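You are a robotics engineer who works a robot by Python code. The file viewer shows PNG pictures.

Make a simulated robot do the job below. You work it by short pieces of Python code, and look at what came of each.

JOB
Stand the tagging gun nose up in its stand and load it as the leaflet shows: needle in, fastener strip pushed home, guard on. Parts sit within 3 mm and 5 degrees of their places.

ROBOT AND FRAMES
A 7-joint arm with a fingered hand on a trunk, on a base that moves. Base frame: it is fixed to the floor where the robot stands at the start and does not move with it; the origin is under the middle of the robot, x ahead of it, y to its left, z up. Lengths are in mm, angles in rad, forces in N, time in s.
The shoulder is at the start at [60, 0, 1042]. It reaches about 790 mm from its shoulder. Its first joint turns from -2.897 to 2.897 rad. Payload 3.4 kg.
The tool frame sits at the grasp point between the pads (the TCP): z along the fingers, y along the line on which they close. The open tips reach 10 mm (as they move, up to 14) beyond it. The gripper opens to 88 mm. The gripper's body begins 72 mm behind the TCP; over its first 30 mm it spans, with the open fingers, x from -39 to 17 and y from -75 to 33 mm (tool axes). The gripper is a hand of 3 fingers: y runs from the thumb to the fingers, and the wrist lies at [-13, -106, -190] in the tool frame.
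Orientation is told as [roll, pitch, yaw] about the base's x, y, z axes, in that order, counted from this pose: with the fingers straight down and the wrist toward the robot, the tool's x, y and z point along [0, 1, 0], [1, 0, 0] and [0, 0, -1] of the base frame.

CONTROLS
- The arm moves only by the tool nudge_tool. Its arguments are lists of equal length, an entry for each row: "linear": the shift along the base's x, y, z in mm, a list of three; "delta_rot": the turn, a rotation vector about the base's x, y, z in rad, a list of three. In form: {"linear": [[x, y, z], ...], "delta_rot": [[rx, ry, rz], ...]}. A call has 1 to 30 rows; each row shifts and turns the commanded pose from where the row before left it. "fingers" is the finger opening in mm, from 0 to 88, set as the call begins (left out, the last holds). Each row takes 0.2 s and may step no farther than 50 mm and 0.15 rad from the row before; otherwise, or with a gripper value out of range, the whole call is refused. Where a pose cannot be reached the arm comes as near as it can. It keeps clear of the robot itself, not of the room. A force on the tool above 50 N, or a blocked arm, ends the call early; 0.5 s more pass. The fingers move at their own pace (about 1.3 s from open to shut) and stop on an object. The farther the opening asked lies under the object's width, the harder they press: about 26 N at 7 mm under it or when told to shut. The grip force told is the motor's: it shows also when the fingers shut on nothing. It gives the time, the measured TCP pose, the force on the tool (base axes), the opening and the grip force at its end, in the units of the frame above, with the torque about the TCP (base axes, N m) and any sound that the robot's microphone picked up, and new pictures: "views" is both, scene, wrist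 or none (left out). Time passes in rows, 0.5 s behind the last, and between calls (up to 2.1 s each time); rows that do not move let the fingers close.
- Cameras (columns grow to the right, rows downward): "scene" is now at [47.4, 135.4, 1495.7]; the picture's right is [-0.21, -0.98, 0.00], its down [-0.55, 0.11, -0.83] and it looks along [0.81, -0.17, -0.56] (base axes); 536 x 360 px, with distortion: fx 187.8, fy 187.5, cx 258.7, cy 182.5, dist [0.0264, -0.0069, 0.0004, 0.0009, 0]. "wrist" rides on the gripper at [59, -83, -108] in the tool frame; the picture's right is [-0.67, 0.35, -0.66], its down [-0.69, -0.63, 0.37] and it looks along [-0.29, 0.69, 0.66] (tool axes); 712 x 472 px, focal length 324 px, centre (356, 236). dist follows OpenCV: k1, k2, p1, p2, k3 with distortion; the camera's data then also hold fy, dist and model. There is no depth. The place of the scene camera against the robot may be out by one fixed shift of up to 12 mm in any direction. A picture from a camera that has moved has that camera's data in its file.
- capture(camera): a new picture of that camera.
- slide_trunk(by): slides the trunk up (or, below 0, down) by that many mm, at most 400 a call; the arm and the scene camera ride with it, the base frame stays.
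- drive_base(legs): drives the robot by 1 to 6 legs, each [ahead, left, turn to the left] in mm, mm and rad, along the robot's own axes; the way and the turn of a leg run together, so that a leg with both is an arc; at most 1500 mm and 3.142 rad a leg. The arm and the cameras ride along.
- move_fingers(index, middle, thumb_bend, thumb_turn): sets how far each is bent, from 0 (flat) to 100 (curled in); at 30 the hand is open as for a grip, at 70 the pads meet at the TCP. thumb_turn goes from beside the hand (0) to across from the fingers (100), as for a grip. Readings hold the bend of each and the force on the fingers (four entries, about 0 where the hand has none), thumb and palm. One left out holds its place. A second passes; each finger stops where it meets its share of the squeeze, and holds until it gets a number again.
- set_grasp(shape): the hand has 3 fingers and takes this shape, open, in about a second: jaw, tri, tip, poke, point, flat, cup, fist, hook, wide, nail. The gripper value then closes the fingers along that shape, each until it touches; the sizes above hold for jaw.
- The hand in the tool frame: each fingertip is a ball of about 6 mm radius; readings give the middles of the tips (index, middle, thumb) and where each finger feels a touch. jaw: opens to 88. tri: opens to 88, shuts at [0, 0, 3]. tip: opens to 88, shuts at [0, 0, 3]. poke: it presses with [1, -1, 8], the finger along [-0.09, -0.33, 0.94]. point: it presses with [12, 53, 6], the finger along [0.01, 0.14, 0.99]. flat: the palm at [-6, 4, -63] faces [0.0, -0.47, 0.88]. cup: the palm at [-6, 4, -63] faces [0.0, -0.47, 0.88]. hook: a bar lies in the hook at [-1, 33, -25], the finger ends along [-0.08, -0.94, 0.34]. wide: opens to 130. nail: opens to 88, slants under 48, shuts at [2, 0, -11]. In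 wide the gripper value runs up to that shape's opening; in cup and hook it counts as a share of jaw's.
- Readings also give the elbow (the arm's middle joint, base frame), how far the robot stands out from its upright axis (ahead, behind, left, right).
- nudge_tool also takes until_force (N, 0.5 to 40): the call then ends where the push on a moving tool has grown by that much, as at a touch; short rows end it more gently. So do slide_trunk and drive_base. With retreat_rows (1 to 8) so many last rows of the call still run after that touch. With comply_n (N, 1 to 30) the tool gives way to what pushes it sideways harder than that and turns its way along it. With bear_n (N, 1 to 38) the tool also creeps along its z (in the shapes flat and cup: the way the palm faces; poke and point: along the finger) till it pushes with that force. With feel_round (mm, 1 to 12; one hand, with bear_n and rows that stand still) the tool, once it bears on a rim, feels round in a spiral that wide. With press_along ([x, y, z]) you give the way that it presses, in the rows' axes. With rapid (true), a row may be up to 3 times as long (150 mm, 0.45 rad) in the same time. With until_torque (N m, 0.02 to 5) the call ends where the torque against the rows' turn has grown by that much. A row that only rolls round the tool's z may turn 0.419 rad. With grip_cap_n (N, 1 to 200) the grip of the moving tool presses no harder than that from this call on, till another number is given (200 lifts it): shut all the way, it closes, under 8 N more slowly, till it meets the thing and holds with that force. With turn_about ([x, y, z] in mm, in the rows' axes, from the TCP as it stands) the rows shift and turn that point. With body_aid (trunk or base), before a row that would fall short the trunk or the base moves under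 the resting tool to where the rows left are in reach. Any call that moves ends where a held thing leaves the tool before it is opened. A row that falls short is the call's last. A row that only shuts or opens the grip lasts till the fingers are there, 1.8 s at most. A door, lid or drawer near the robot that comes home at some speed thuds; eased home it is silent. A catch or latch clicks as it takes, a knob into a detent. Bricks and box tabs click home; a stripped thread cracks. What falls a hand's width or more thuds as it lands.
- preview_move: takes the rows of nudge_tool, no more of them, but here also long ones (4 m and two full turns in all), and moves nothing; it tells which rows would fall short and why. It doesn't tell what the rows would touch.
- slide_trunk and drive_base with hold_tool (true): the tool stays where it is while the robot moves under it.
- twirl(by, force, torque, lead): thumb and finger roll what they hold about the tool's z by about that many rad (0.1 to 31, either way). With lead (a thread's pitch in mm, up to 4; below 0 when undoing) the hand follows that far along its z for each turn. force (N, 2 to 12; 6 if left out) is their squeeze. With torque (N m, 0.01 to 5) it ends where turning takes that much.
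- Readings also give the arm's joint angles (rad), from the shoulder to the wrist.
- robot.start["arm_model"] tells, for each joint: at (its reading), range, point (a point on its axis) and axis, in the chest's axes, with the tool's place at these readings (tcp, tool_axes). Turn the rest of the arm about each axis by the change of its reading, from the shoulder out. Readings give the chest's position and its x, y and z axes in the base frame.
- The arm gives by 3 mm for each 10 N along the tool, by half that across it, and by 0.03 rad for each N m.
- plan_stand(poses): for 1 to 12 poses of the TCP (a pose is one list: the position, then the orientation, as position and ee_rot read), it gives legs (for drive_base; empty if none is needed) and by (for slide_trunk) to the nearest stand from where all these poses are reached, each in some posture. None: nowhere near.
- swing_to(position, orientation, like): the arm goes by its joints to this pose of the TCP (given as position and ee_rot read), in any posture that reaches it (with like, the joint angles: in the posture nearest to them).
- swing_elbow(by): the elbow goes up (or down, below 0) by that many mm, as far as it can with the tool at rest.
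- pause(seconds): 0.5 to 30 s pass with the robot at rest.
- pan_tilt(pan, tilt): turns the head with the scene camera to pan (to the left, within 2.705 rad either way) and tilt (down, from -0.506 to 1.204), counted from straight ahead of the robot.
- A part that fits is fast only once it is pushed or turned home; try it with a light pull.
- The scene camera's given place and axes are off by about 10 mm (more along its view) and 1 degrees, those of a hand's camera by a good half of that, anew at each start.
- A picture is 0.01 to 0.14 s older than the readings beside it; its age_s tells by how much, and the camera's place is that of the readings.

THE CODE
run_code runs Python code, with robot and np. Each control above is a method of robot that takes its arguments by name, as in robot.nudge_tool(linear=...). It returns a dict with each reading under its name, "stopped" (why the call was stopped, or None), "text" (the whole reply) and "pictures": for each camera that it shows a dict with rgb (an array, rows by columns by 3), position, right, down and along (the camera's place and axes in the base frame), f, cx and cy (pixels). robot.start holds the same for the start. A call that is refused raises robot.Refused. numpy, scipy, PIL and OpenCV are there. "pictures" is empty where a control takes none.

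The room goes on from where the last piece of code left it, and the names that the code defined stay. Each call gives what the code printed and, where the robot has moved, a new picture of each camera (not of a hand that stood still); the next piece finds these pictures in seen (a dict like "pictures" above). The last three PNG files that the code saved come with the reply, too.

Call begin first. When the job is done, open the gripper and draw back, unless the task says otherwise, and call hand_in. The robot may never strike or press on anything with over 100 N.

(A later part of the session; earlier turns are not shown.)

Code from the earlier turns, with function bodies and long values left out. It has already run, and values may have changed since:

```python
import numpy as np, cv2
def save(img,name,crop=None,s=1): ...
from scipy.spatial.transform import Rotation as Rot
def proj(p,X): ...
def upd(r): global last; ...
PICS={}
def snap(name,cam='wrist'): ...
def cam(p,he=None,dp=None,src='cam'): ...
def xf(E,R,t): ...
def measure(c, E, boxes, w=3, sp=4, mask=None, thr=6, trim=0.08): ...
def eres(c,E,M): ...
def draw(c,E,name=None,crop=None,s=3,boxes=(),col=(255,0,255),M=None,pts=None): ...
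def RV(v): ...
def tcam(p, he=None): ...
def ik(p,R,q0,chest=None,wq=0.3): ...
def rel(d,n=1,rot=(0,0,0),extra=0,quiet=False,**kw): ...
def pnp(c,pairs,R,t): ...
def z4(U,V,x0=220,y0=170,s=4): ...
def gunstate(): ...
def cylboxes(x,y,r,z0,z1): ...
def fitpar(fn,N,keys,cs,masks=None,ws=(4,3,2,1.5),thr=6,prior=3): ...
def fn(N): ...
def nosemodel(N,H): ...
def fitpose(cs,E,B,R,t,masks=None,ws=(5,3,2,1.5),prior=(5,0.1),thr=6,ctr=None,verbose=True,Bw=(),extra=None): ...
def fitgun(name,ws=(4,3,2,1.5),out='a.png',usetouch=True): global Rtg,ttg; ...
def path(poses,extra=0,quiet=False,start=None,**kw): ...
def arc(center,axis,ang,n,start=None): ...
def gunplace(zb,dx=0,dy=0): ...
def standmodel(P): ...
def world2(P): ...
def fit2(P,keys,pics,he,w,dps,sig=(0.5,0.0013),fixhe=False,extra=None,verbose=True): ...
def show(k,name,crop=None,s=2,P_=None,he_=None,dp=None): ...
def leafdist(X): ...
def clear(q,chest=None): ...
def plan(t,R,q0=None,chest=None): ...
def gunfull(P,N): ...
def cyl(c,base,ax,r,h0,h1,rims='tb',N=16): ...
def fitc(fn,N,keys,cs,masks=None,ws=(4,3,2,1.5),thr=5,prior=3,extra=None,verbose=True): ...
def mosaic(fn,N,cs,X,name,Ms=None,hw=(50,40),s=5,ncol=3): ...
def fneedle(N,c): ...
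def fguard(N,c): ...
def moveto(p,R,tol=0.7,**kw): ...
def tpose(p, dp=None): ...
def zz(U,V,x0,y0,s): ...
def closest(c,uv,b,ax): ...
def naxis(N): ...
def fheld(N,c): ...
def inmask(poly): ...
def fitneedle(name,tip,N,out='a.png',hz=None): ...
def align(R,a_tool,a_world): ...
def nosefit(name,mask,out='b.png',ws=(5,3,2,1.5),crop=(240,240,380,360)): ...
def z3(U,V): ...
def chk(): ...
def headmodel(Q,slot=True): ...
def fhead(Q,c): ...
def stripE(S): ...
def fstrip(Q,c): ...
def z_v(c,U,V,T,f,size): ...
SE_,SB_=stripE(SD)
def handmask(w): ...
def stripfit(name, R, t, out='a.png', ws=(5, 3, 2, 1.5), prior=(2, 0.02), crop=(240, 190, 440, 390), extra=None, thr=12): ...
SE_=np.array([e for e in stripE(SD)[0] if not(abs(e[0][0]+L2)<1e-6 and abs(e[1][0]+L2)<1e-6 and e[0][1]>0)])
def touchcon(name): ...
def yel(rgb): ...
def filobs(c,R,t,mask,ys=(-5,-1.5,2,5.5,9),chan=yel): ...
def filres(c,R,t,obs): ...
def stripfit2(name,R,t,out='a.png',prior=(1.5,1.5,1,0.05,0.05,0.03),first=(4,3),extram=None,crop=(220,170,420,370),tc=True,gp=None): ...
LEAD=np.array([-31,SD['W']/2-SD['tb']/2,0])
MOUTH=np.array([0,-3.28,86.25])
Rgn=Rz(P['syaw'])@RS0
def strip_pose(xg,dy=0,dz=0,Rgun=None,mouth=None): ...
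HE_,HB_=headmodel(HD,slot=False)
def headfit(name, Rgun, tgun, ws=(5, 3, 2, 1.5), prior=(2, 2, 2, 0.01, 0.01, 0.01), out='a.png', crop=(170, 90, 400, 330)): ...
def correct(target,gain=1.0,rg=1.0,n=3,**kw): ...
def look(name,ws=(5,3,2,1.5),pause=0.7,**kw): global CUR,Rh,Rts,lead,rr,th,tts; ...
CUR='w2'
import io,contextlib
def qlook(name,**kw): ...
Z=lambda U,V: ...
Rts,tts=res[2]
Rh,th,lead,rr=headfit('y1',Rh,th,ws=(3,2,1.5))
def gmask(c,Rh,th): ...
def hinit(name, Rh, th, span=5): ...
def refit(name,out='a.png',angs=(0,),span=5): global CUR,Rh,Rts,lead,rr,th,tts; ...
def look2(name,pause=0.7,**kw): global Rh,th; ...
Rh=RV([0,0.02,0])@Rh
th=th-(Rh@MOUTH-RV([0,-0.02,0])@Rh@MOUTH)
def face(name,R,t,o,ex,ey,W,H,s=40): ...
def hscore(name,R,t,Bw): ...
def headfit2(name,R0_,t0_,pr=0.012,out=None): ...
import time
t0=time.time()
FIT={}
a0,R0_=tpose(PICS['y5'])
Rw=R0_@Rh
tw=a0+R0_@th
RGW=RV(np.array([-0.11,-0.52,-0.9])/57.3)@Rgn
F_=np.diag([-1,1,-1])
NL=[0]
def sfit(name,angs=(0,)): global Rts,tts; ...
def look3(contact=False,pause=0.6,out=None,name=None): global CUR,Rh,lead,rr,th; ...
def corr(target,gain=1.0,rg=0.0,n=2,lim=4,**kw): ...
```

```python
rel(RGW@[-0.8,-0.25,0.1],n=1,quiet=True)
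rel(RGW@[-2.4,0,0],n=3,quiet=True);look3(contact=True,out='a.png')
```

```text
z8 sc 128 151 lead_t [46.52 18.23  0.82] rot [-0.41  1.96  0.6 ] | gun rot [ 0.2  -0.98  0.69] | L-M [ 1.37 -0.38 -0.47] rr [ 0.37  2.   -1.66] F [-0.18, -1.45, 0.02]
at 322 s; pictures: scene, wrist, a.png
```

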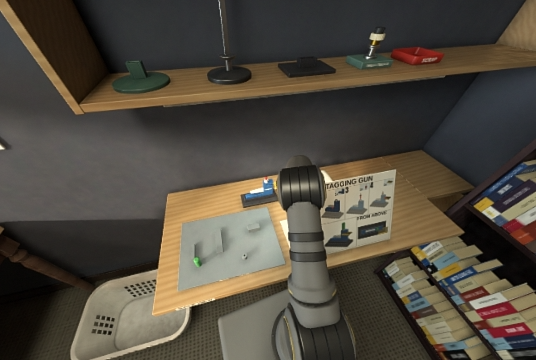

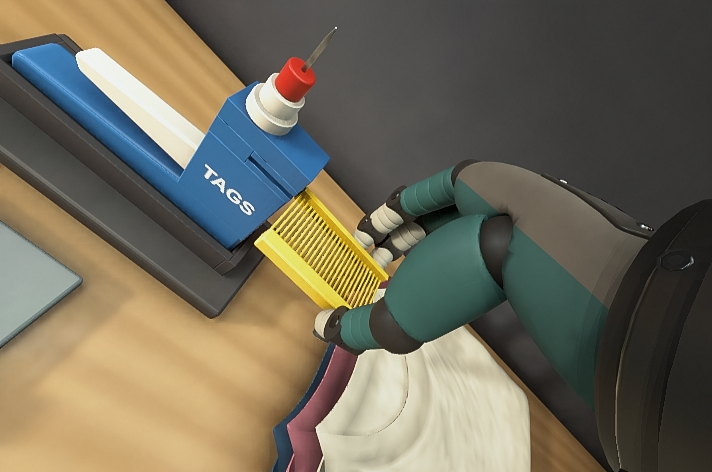

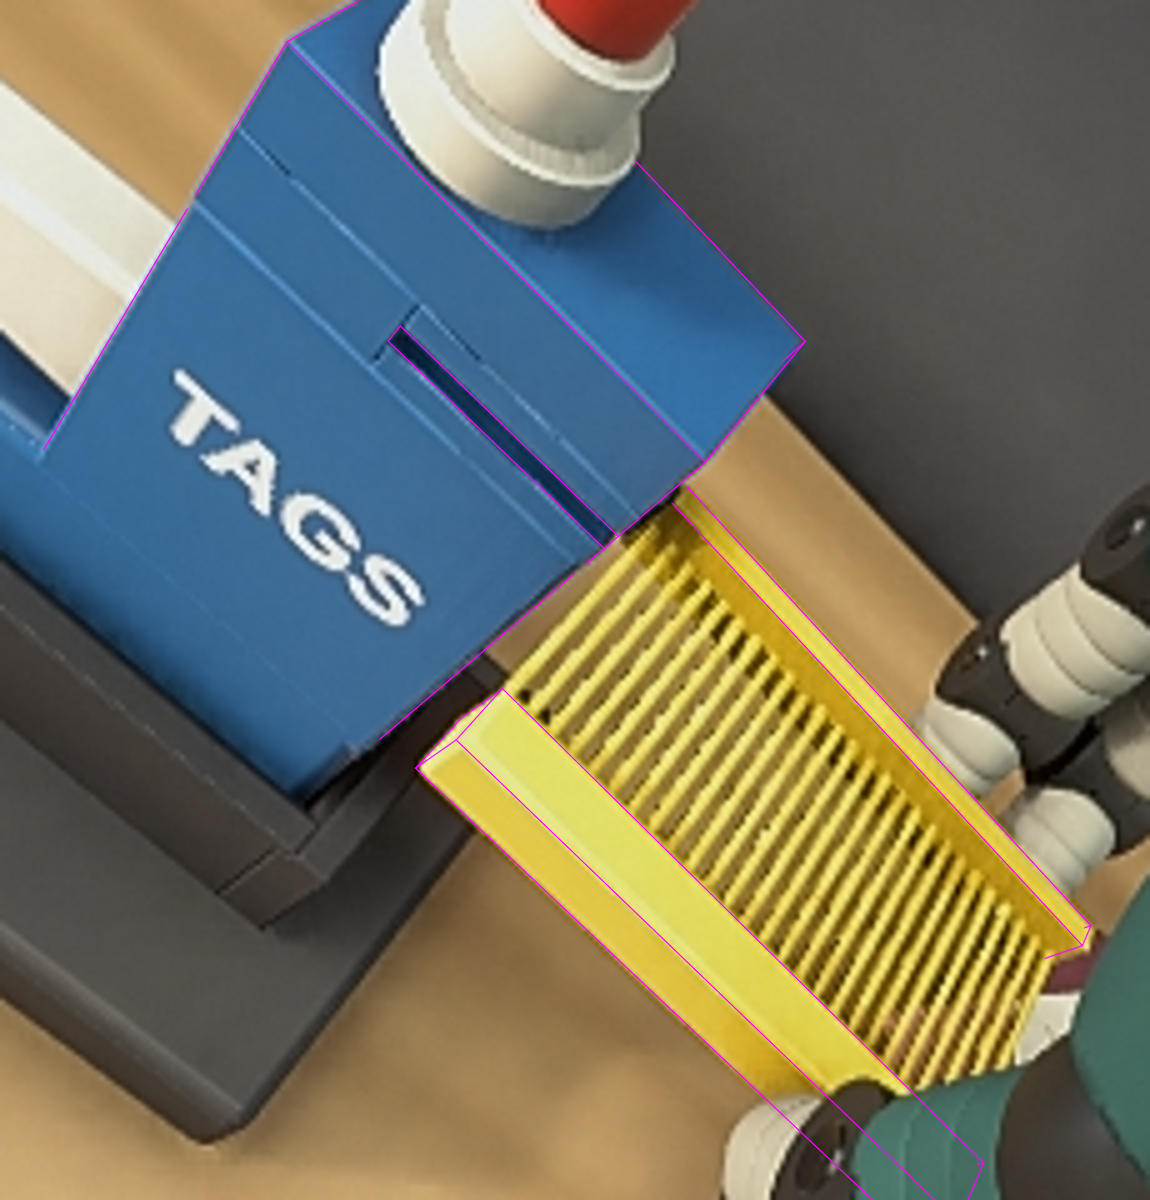

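```python
rel(RGW@[4.5,0,0],n=4,quiet=True);look3()
mw=np.array([710.0,-312.8,900.7])
for n,p in PICS.items():
    if p['rgb'].shape[1]!=712: continue
    c=cam(p);o=(c['position']-mw)@RGW;px=proj(c,mw[None])[0]
    if o[0]>5 and 0<px[0]<712 and 0<px[1]<472 and (mw-c['position'])@c['along']>0: print(n,p['read'].get('time'),o,px)
```

```text
z9 sc 132 88 lead_t [47.03 17.93  2.39] rot [-0.42  0.12  0.22] | gun rot [ 0.   -0.03  0.01] | L-M [ 2.35 -0.93 -5.67] rr [ 0.58 -0.78 -0.48] F [0.54, 0.22, -0.15]
leaf1 2.4 [ 193.13 -547.93  323.28] [303.53  49.4 ]
t1 234.6 [ 107.71 -116.28  207.94] [191.51 138.7 ]
t2 238.1 [ 107.57 -104.45  146.68] [222.45  88.59]
w1 273.5 [   5.44 -114.74  214.1 ] [219.48 244.88]
at 324 s; pictures: scene, wrist
```

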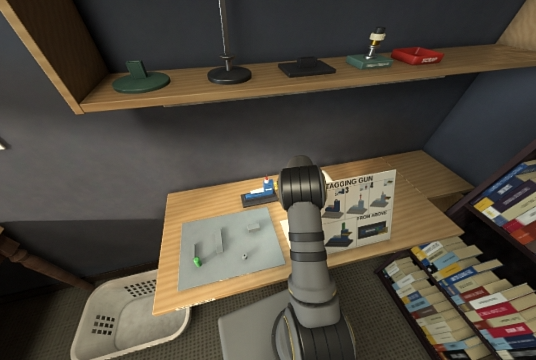

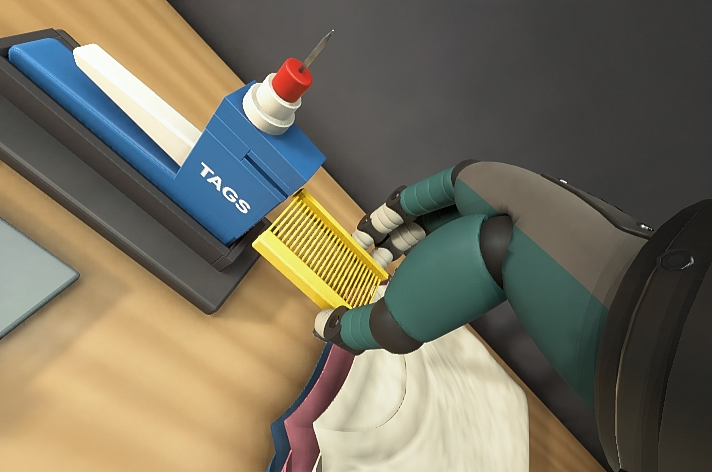

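```python
MW=np.array([710.0,-312.8,900.7])
def look3(contact=False,pause=0.6,out=None,name=None,lift=0):
    global Rh,th,lead,rr,CUR
    if name is None:
        NL[0]+=1;name='z%d'%NL[0];upd(robot.pause(seconds=pause));snap(name)
    p=PICS[name];CUR=name;a1,R1=tpose(p);R1=p['tR'];a1=(a1+p['tp'])/2
    cand=[]
    for tilt in ([0,0.02,0.04] if contact else [0]):
        Rt=RGW@RV([0,-tilt,0]);piv=np.array([-135,0,-86.]);mw=MW+RGW@piv-Rt@piv
        Rh=R1.T@Rt;th=R1.T@(mw-a1)-Rh@MOUTH;th=hinit(name,Rh,th,4)
        if not cand: s1=sfit(name,(0,0.05,-0.05,(0,0,0.04),(0,0,-0.04)))
        cand.append(headfit2(name,Rh,th,pr=0.015 if contact else 0.003))
        if cand[-1][0]>132: break
    s2,Rh,th,lead,rr=max(cand,key=lambda b:b[0])
    if out:
        c=tcam(p);draw(c,np.concatenate([xf(HE_,Rh,th),xf(SE_,Rts,tts)]),out,(170,90,400,330),5,[(Rh,th,lo,hi) for lo,hi in HB_]+[(Rts,tts,lo,hi) for lo,hi in SB_])
    print(name,'sc %.0f %.0f'%(s1,s2),'lead_t',tts+Rts@LEAD,'rot',Rot.from_matrix(Rts@F_).as_rotvec()*57.3,'| gun rot',Rot.from_matrix(RGW.T@R1@Rh).as_rotvec()*57.3,'| L-M',lead,'rr',rr,'F',p['read'].get('mean force'))
    return s1,s2
look3(name='z9')
save(PICS['t2']['rgb'],'a.png',(180,40,270,140),11)
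save(PICS['t1']['rgb'],'b.png',(155,100,230,180),13)
```

```text
z9 sc 132 141 lead_t [47.03 17.93  2.39] rot [-0.42  0.12  0.22] | gun rot [ 0.02 -0.    0.03] | L-M [ 2.33 -0.73 -0.05] rr [ 0.56 -0.81 -0.5 ] F [0.54, 0.22, -0.15]
at 324 s; pictures: a.png, b.png
```

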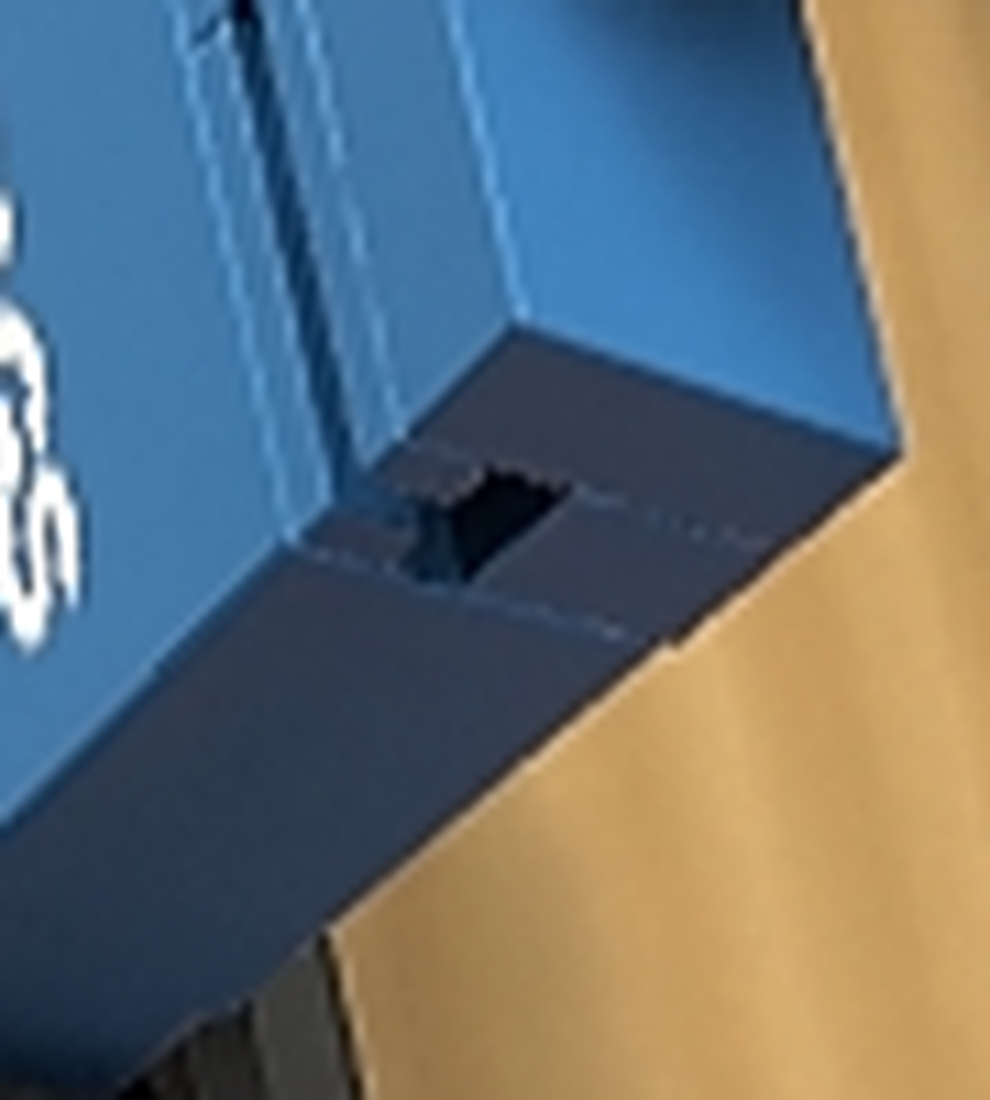

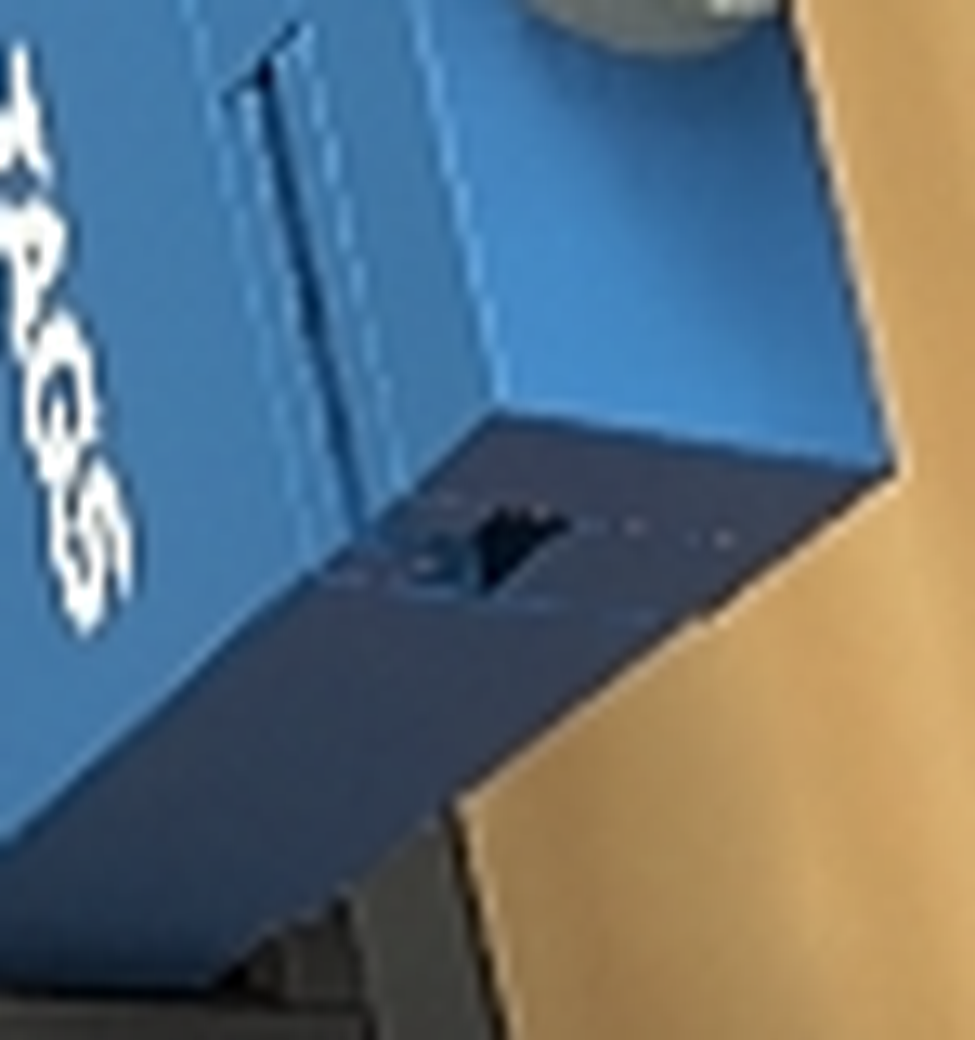

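```python
rel(RGW@[2.5,0,0],n=2,quiet=True)
rel(RGW@[0,-11.5,0],n=4,quiet=True)
look3()
if lead[1]<-10.5:
    rel(RGW@[-lead[0]-5,0,0],n=5,quiet=True,until_force=1.5);look3(out='a.png')
```

```text
z10 sc 131 132 lead_t [47.01 18.    2.47] rot [-0.46  0.07  0.23] | gun rot [ 0.04 -0.02  0.04] | L-M [  5.   -12.36  -0.22] rr [ 0.58 -0.84 -0.52] F [0.42, 0.04, 0.19]
z11 sc 122 107 lead_t [47.   17.93  2.42] rot [-0.4   0.08  0.22] | gun rot [ 0.02 -0.02  0.07] | L-M [ -4.84 -11.48  -0.75] rr [ 0.54 -0.83 -0.54] F [-0.08, 0.26, 0.14]
at 329 s; pictures: scene, wrist, a.png
```

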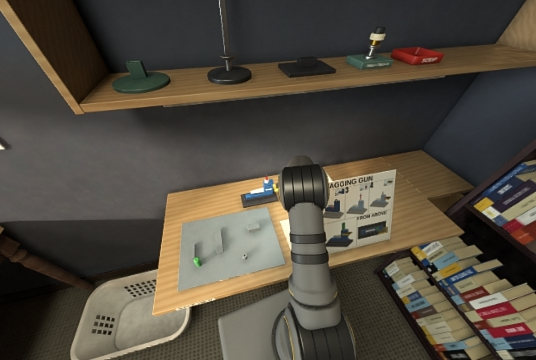

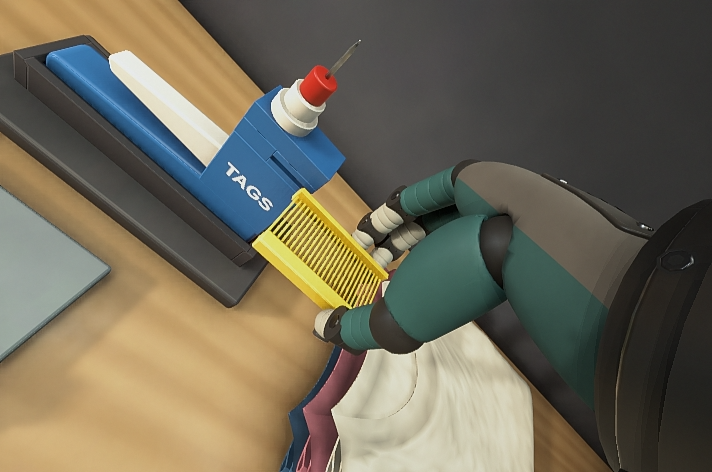

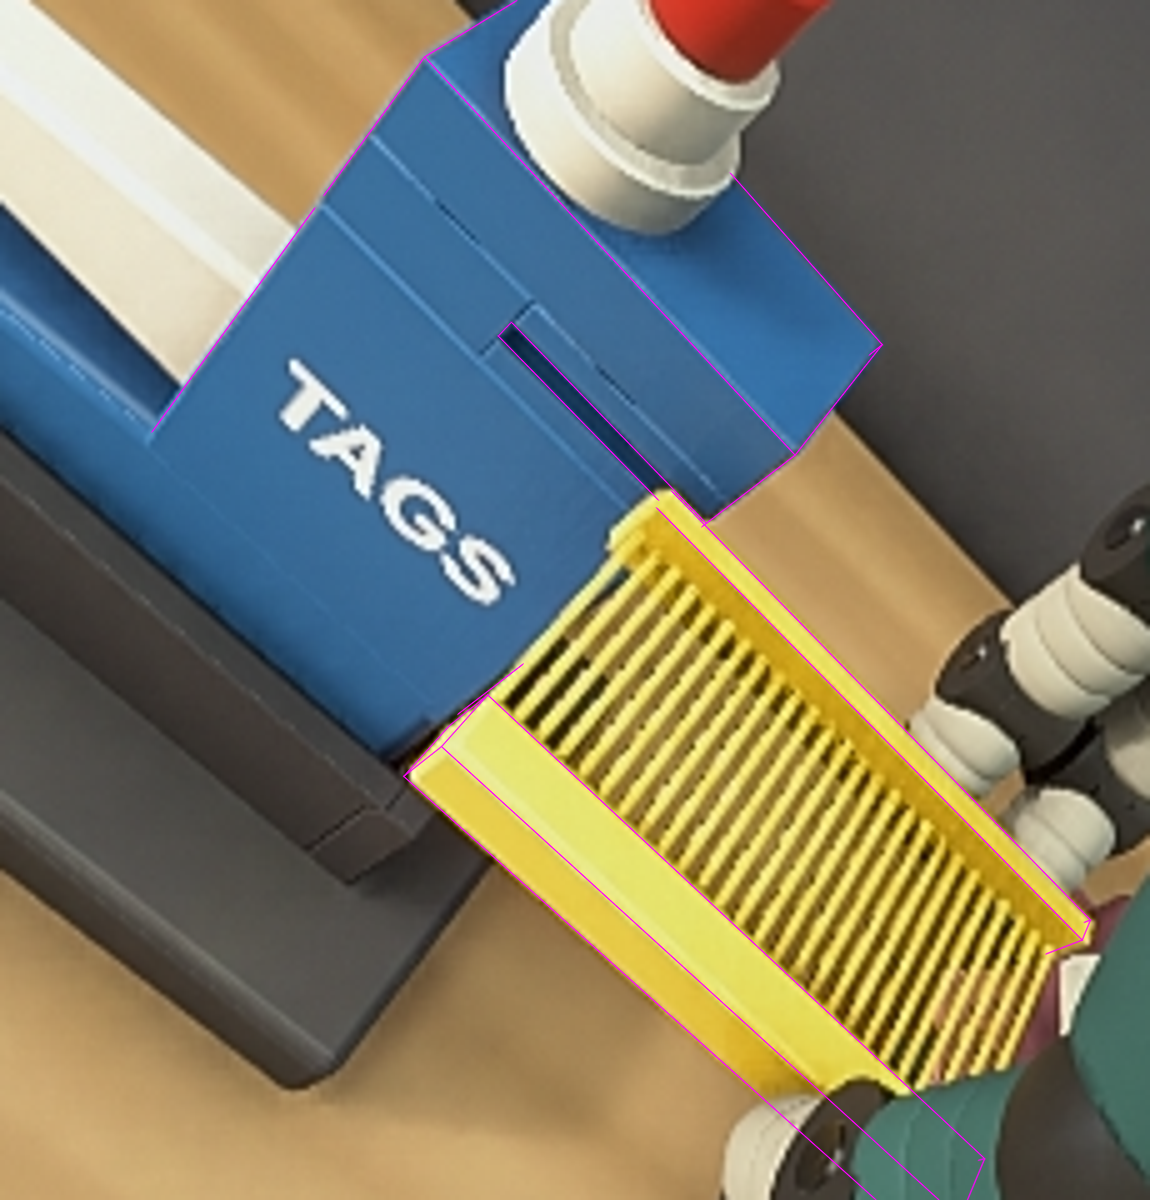

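```python
save(PICS['z11']['rgb'],'b.png',(280,176,320,216),26)
for i in range(5):
    rel(RGW@[0,1.0,0],n=1,quiet=True);look3(contact=True,out='a.png')
    print('   far-face gap',-10.5-(MOUTH[1]+lead[1]+1.48))
```

```text
z12 sc 123 110 lead_t [46.98 17.96  2.44] rot [-0.42  0.09  0.24] | gun rot [ 0.3  -0.01  0.73] | L-M [ -5.13 -11.67  -0.05] rr [ 0.27 -0.83 -1.21] F [-0.28, -0.15, -0.25]
   far-face gap 2.9658143420671834
z13 sc 117 109 lead_t [47.12 17.85  1.99] rot [-0.17  0.74 -0.05] | gun rot [ 0.14 -0.08  0.61] | L-M [ -5.18 -10.2    0.71] rr [ 0.19 -0.11 -0.81] F [0.13, -0.22, 0.22]
   far-face gap 1.4959929173135524
z14 sc 113 107 lead_t [47.09 17.77  1.7 ] rot [-0.02  1.14 -0.23] | gun rot [0.3  0.04 0.61] | L-M [-5.13 -9.48  0.79] rr [-0.12  0.17 -0.64] F [-0.03, 0.29, 0.01]
   far-face gap 0.7776127192051216
z15 sc 113 111 lead_t [47.09 17.87  1.79] rot [-0.11  1.07 -0.18] | gun rot [ 0.07 -0.05  0.59] | L-M [-5.13 -8.21  0.23] rr [ 0.19  0.19 -0.67] F [-0.35, 0.05, -0.09]
   far-face gap -0.4850002659455086
z16 sc 111 111 lead_t [47.01 17.78  1.71] rot [-0.07  1.14 -0.26] | gun rot [0.21 0.02 0.6 ] | L-M [-5.02 -7.54  1.08] rr [ 0.02  0.2  -0.6 ] F [0.26, -0.51, -0.03]
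   far-face gap -1.1573817530626425
at 334 s; pictures: scene, wrist, b.png, a.png
```

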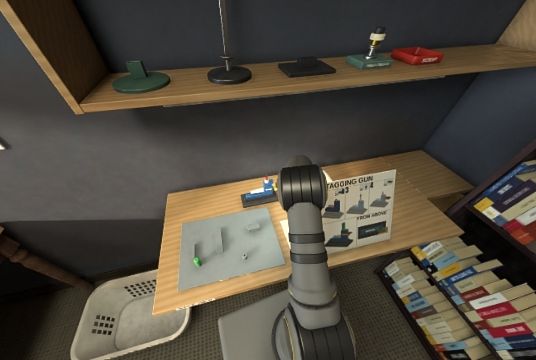

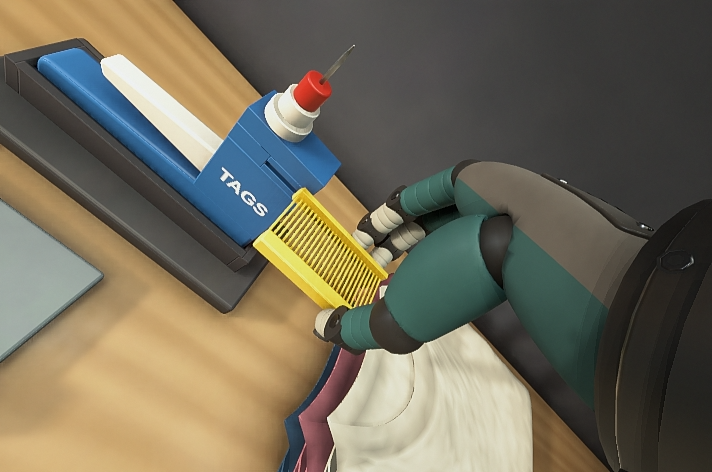

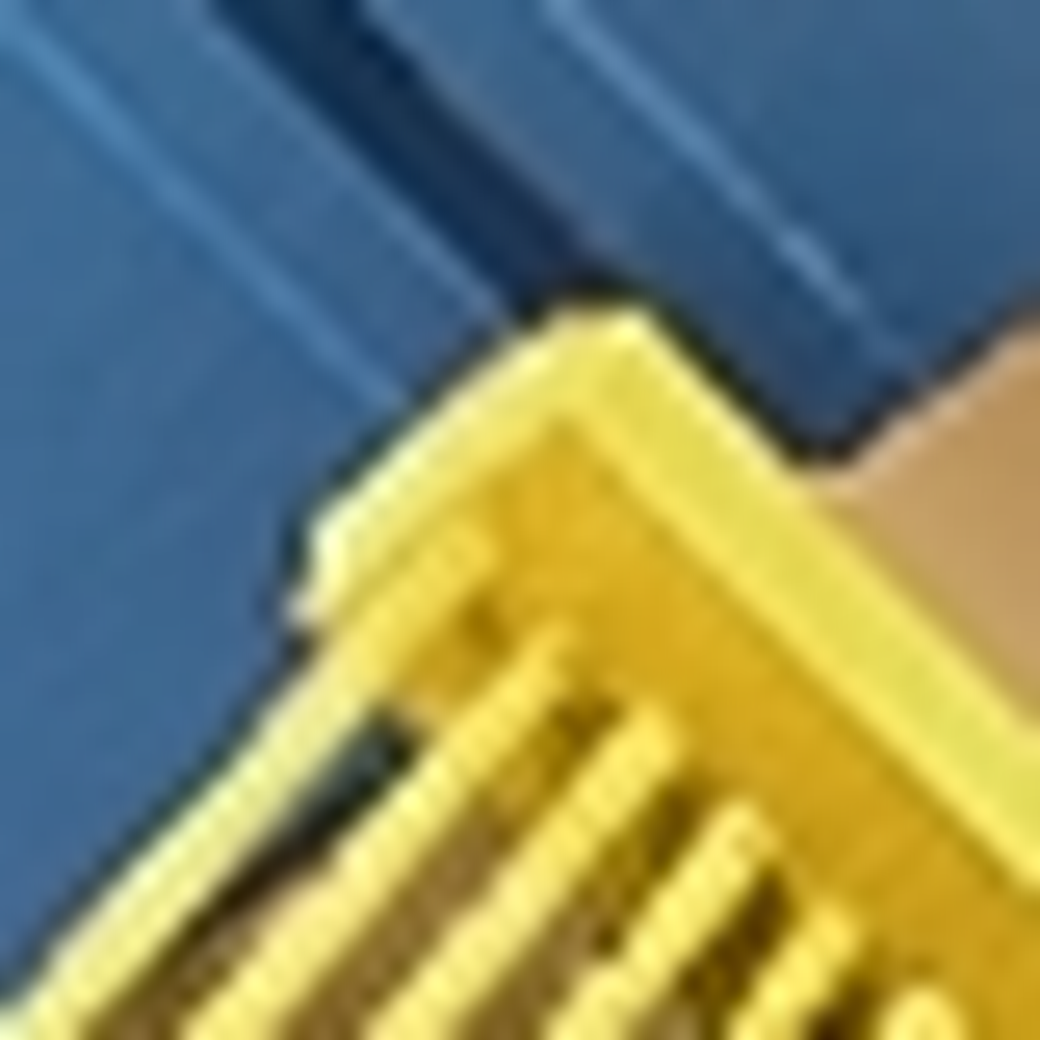

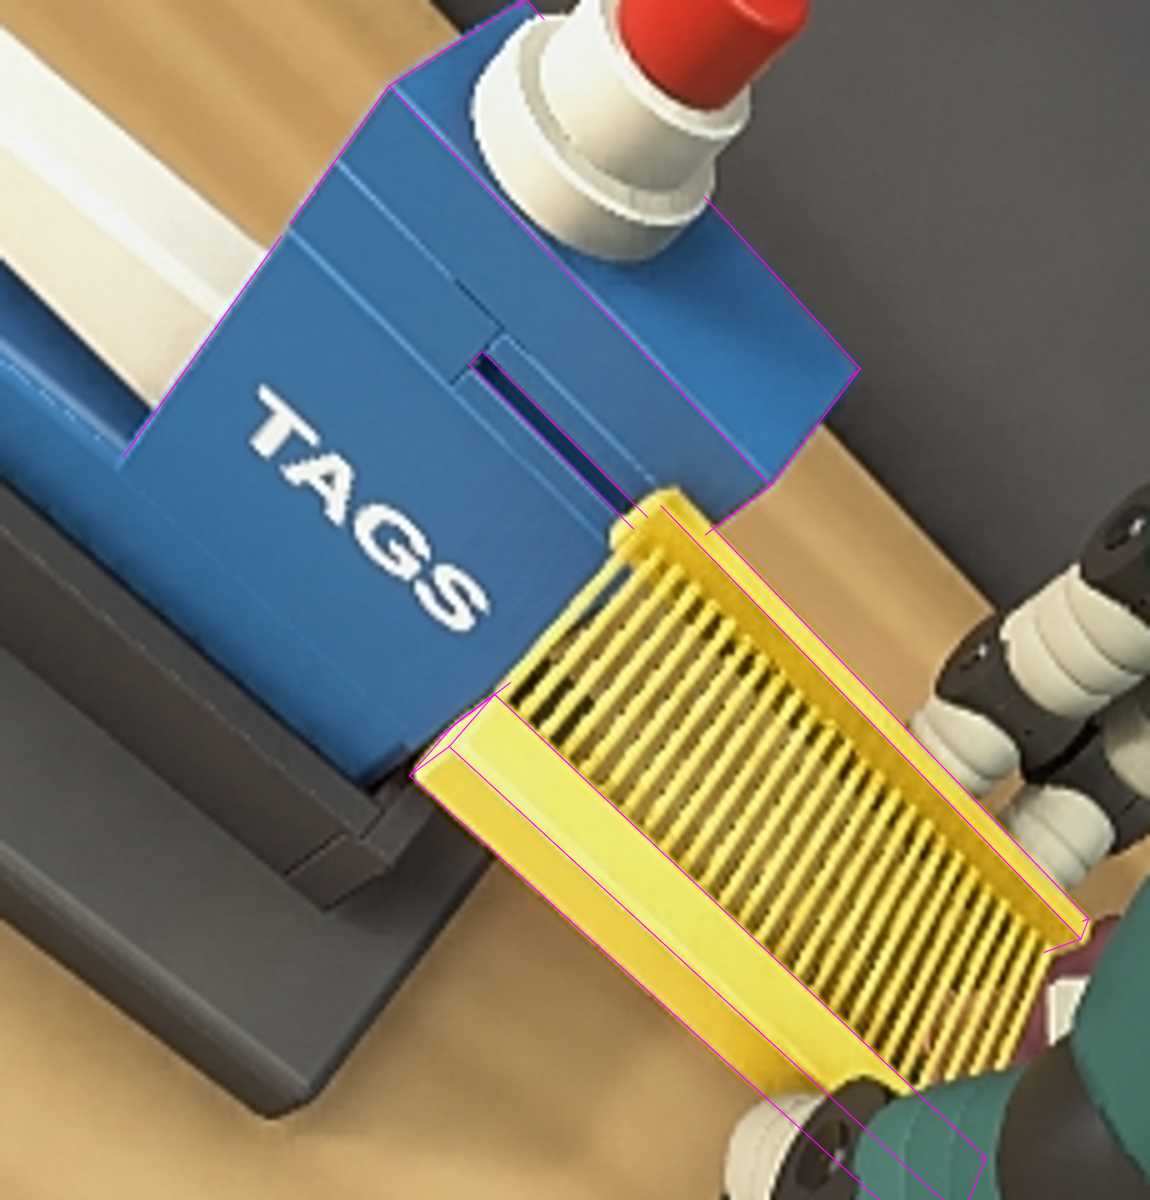

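```python
for i in range(4):
    rel(RGW@[0,0.9,0],n=1,quiet=True);look3(contact=True,out='a.png')
    print('   far-face gap',-10.5-(MOUTH[1]+lead[1]+1.48))
    if Rot.from_matrix(RGW.T@PICS[CUR]['tR']@Rh).as_rotvec()[0]*57.3<-0.8: break
```

```text
z17 sc 112 115 lead_t [47.04 17.57  1.57] rot [-0.05  1.31 -0.51] | gun rot [ 0.09 -0.02  0.61] | L-M [-5.03 -6.93  0.78] rr [ 0.12  0.4  -0.36] F [-0.12, 0.33, 0.24]
   far-face gap -1.772360140229587
z18 sc 107 115 lead_t [46.94 17.69  1.52] rot [-0.14  1.42 -0.42] | gun rot [-0.38  0.06  0.64] | L-M [-4.91 -6.85  0.33] rr [ 0.68  0.43 -0.48] F [0.13, 0.17, -0.51]
   far-face gap -1.8529881649532065
z19 sc 113 113 lead_t [47.09 17.61  1.45] rot [-0.06  1.44 -0.43] | gun rot [-0.73  0.    0.62] | L-M [-5.02 -7.03 -0.2 ] rr [ 0.95  0.51 -0.44] F [0.15, 0.1, 0.1]
   far-face gap -1.6696966777794398
z20 sc 107 111 lead_t [47.06 18.35  1.55] rot [ 1.19  1.37 -0.2 ] | gun rot [-2.06 -0.05  0.65] | L-M [-4.87 -6.71 -0.6 ] rr [ 1.03  0.5  -0.7 ] F [0.1, -0.09, -0.13]
   far-face gap -1.9944229659127242
at 339 s; pictures: scene, wrist, a.png
```

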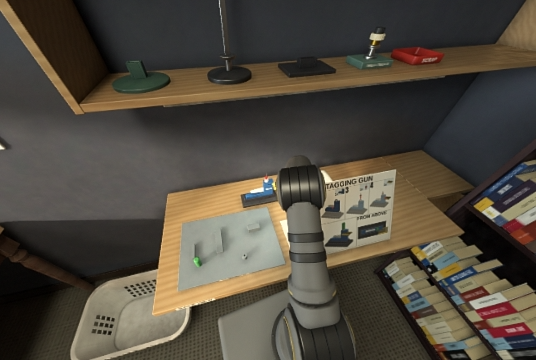

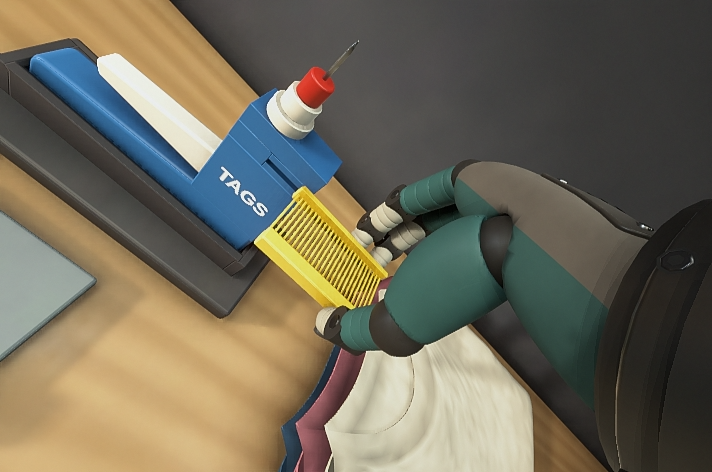

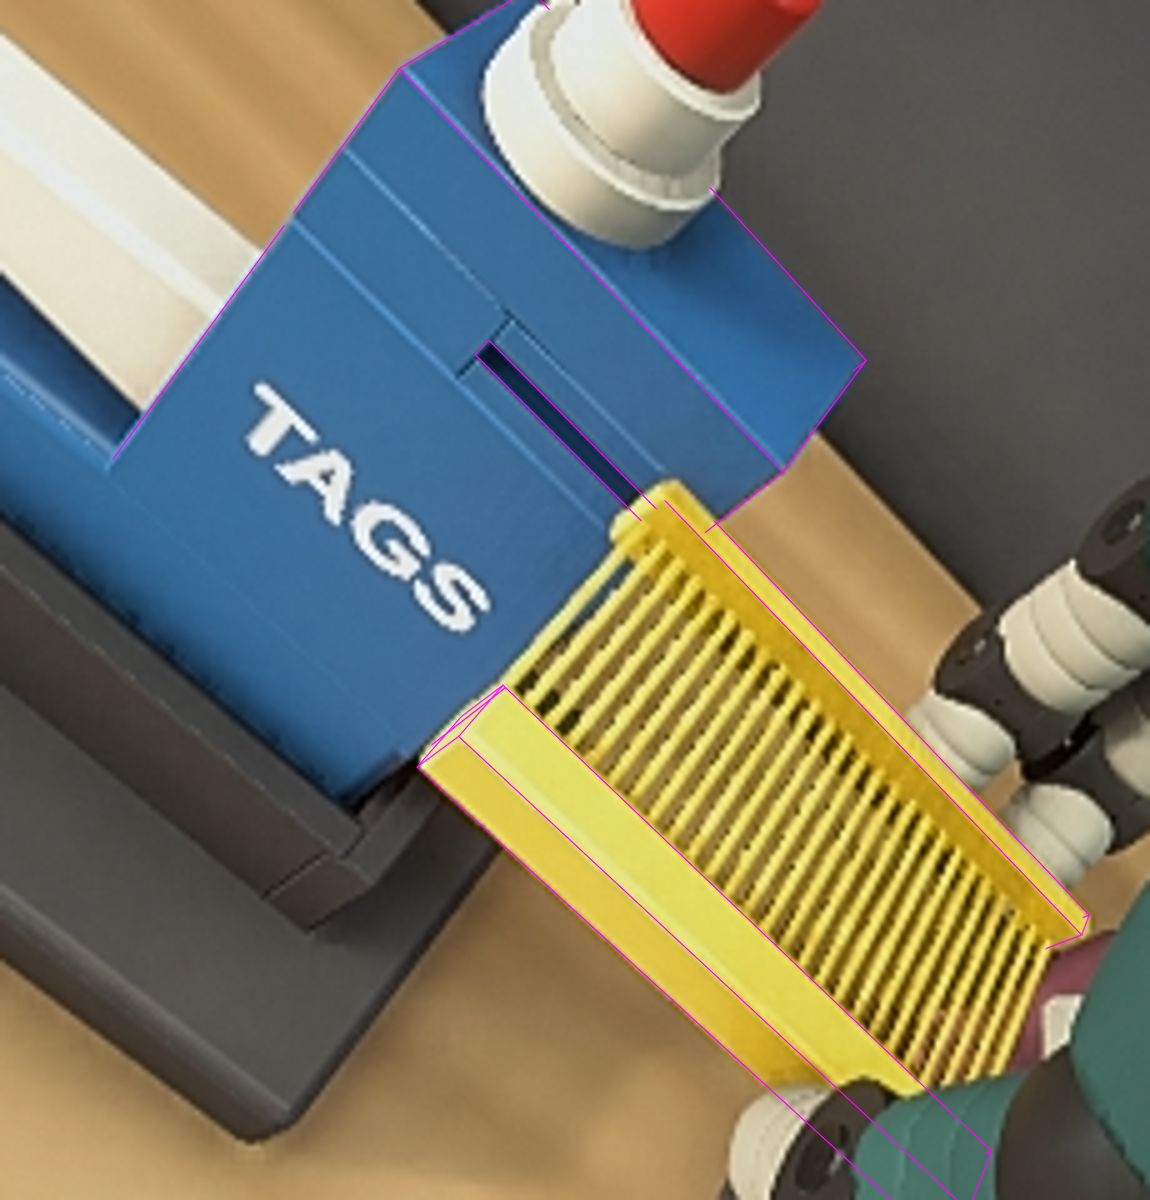

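```python
rel(RGW@[0,-4.5,0],n=5,quiet=True)
rel(RGW@[11,0,0],n=4,quiet=True)
look3()
d=np.array([6,1.8,22.0])-lead
rel(RGW@d,n=6,quiet=True);look3()
if lead[2]>21:
    rel(RGW@[-lead[0]-4,0,0],n=5,quiet=True,until_force=1.5);look3(out='a.png')
```

```text
z21 sc 125 135 lead_t [47.54 18.86  2.39] rot [0.28 0.31 0.73] | gun rot [ 0.02 -0.04  0.07] | L-M [ 5.73 -7.27 -0.56] rr [-0.14 -0.57 -1.06] F [0.06, 0.48, -0.16]
z22 sc 128 130 lead_t [47.47 18.91  2.47] rot [0.18 0.17 0.77] | gun rot [ 0.02 -0.02  0.05] | L-M [ 5.63  2.3  21.98] rr [-0.04 -0.74 -1.07] F [0.0, -0.07, -0.1]
z23 sc 119 111 lead_t [47.4  17.55  2.35] rot [ 0.59  0.2  -0.72] | gun rot [ 0.03 -0.06  0.07] | L-M [-3.46  0.62 22.46] rr [-0.47 -0.66  0.39] F [-0.18, 0.18, 0.05]
at 346 s; pictures: scene, wrist, a.png
```

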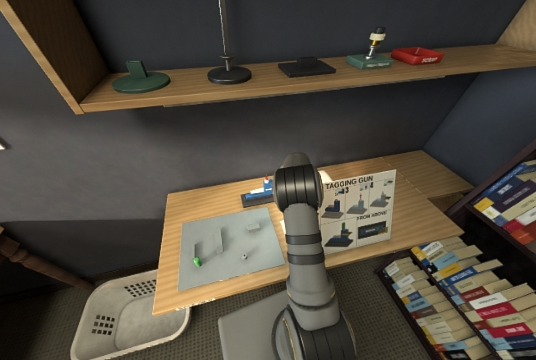

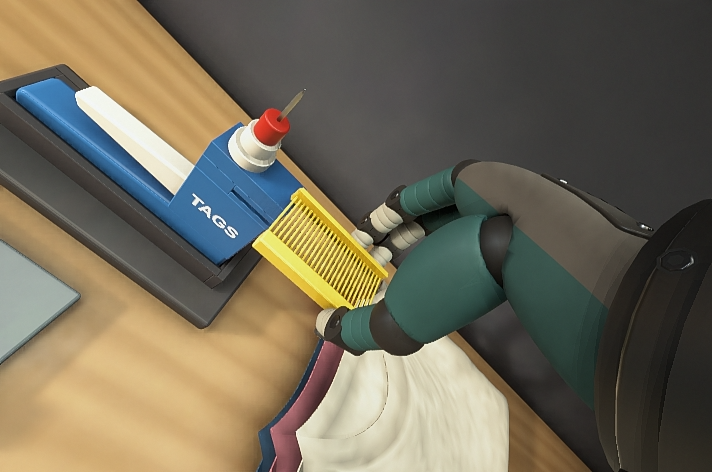

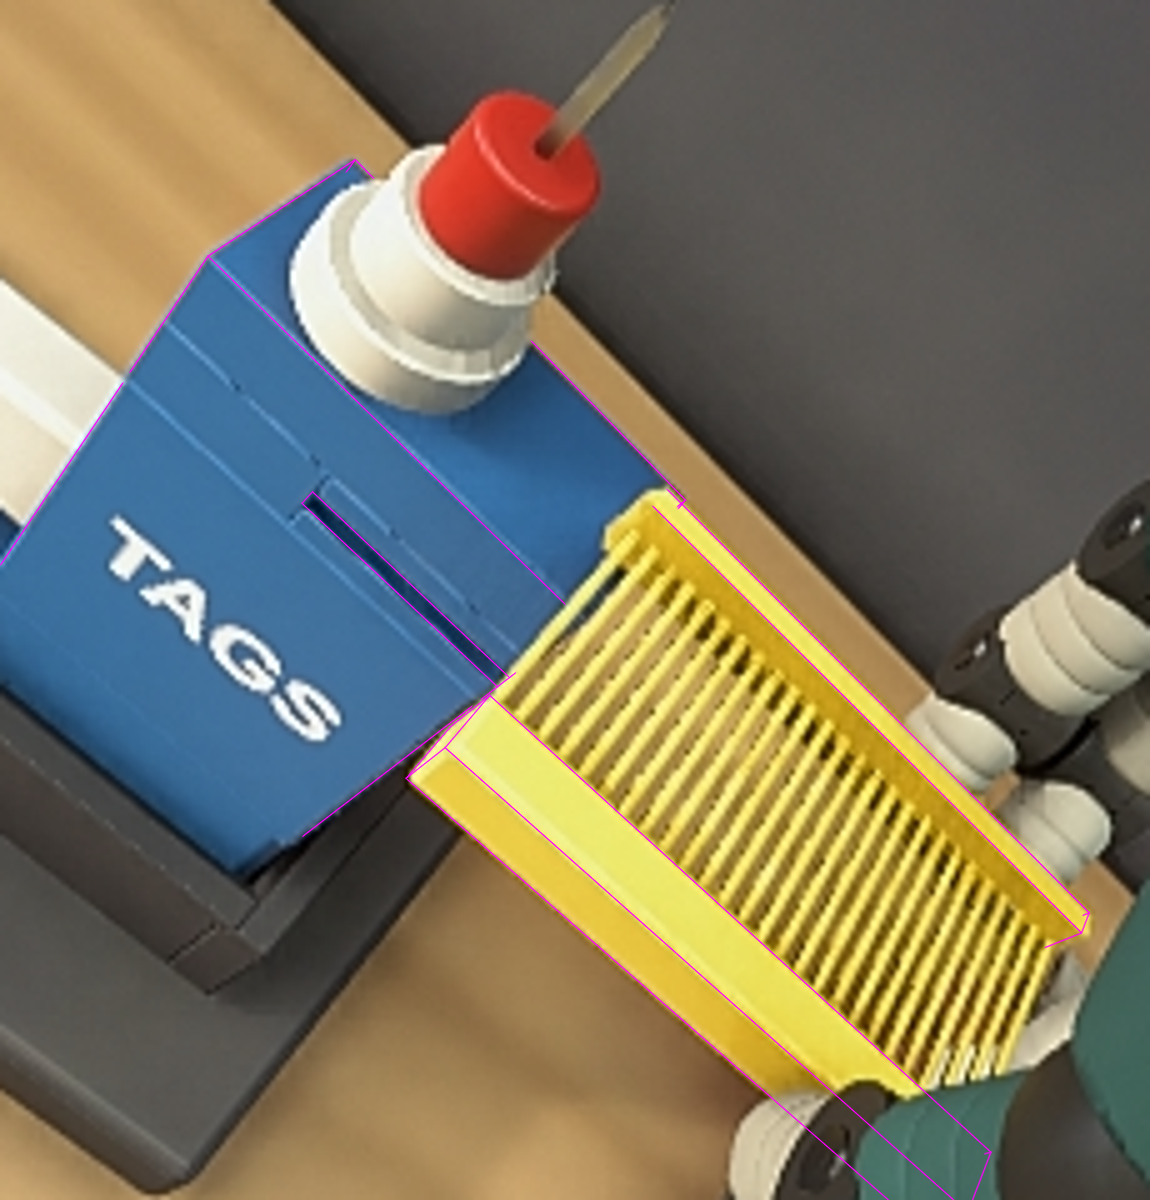

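```python
p0=Rot.from_matrix(Rts@F_).as_rotvec()[1]*57.3
for i in range(8):
    rel(RGW@[0,0.1,-1.0],n=1,quiet=True);look3(out='a.png')
    print('   bottom gap',MOUTH[2]+lead[2]-4.6-102)
    if Rot.from_matrix(Rts@F_).as_rotvec()[1]*57.3>p0+2.0: break
```

```text
z24 sc 119 108 lead_t [47.29 19.58  2.75] rot [ 0.45 -0.3   1.65] | gun rot [ 0.01 -0.08  0.07] | L-M [-3.    2.44 21.59] rr [-0.29 -1.14 -1.98] F [0.38, 0.12, 0.29]
   bottom gap 1.238451479211946
z25 sc 115 106 lead_t [46.91 19.37  3.09] rot [ 0.41 -0.81  1.51] | gun rot [ 0.02 -0.07  0.06] | L-M [-2.84  2.24 20.85] rr [-0.26 -1.66 -1.83] F [-0.12, -0.21, -0.51]
   bottom gap 0.498614822633229
z26 sc 122 111 lead_t [47.03 17.74  3.12] rot [ 0.63 -0.89 -0.55] | gun rot [ 0.02 -0.08  0.08] | L-M [-3.17  0.53 19.5 ] rr [-0.5  -1.73  0.21] F [-0.28, -0.04, -0.38]
   bottom gap -0.8549518605743742
z27 sc 117 105 lead_t [47.   18.24  2.53] rot [-0.06  0.04 -0.05] | gun rot [ 0.01 -0.07  0.05] | L-M [-3.14  2.01 18.74] rr [ 0.21 -0.81 -0.26] F [-0.04, -0.14, -0.26]
   bottom gap -1.6149949801056493
z28 sc 117 107 lead_t [46.68 18.59  2.74] rot [-0.36 -0.19  0.32] | gun rot [ 0.   -0.07  0.06] | L-M [-2.82  2.35 18.55] rr [ 0.52 -1.04 -0.63] F [0.05, 0.16, -0.01]
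   bottom gap -1.7963762784847859
z29 sc 117 110 lead_t [46.6  18.54  1.38] rot [-0.26  1.33  0.39] | gun rot [ 0.01 -0.08  0.06] | L-M [-2.89  2.05 18.94] rr [ 0.41  0.48 -0.82] F [-0.1, -0.22, 0.3]
   bottom gap -1.4101116270660583
z30 sc 116 109 lead_t [46.64 18.4  -0.05] rot [-0.18  2.82  0.37] | gun rot [ 0.03 -0.08  0.06] | L-M [-3.15  1.87 19.22] rr [ 0.32  1.98 -0.79] F [-0.05, 0.08, 0.18]
   bottom gap -1.1286866789781413
at 354 s; pictures: scene, wrist, a.png
```

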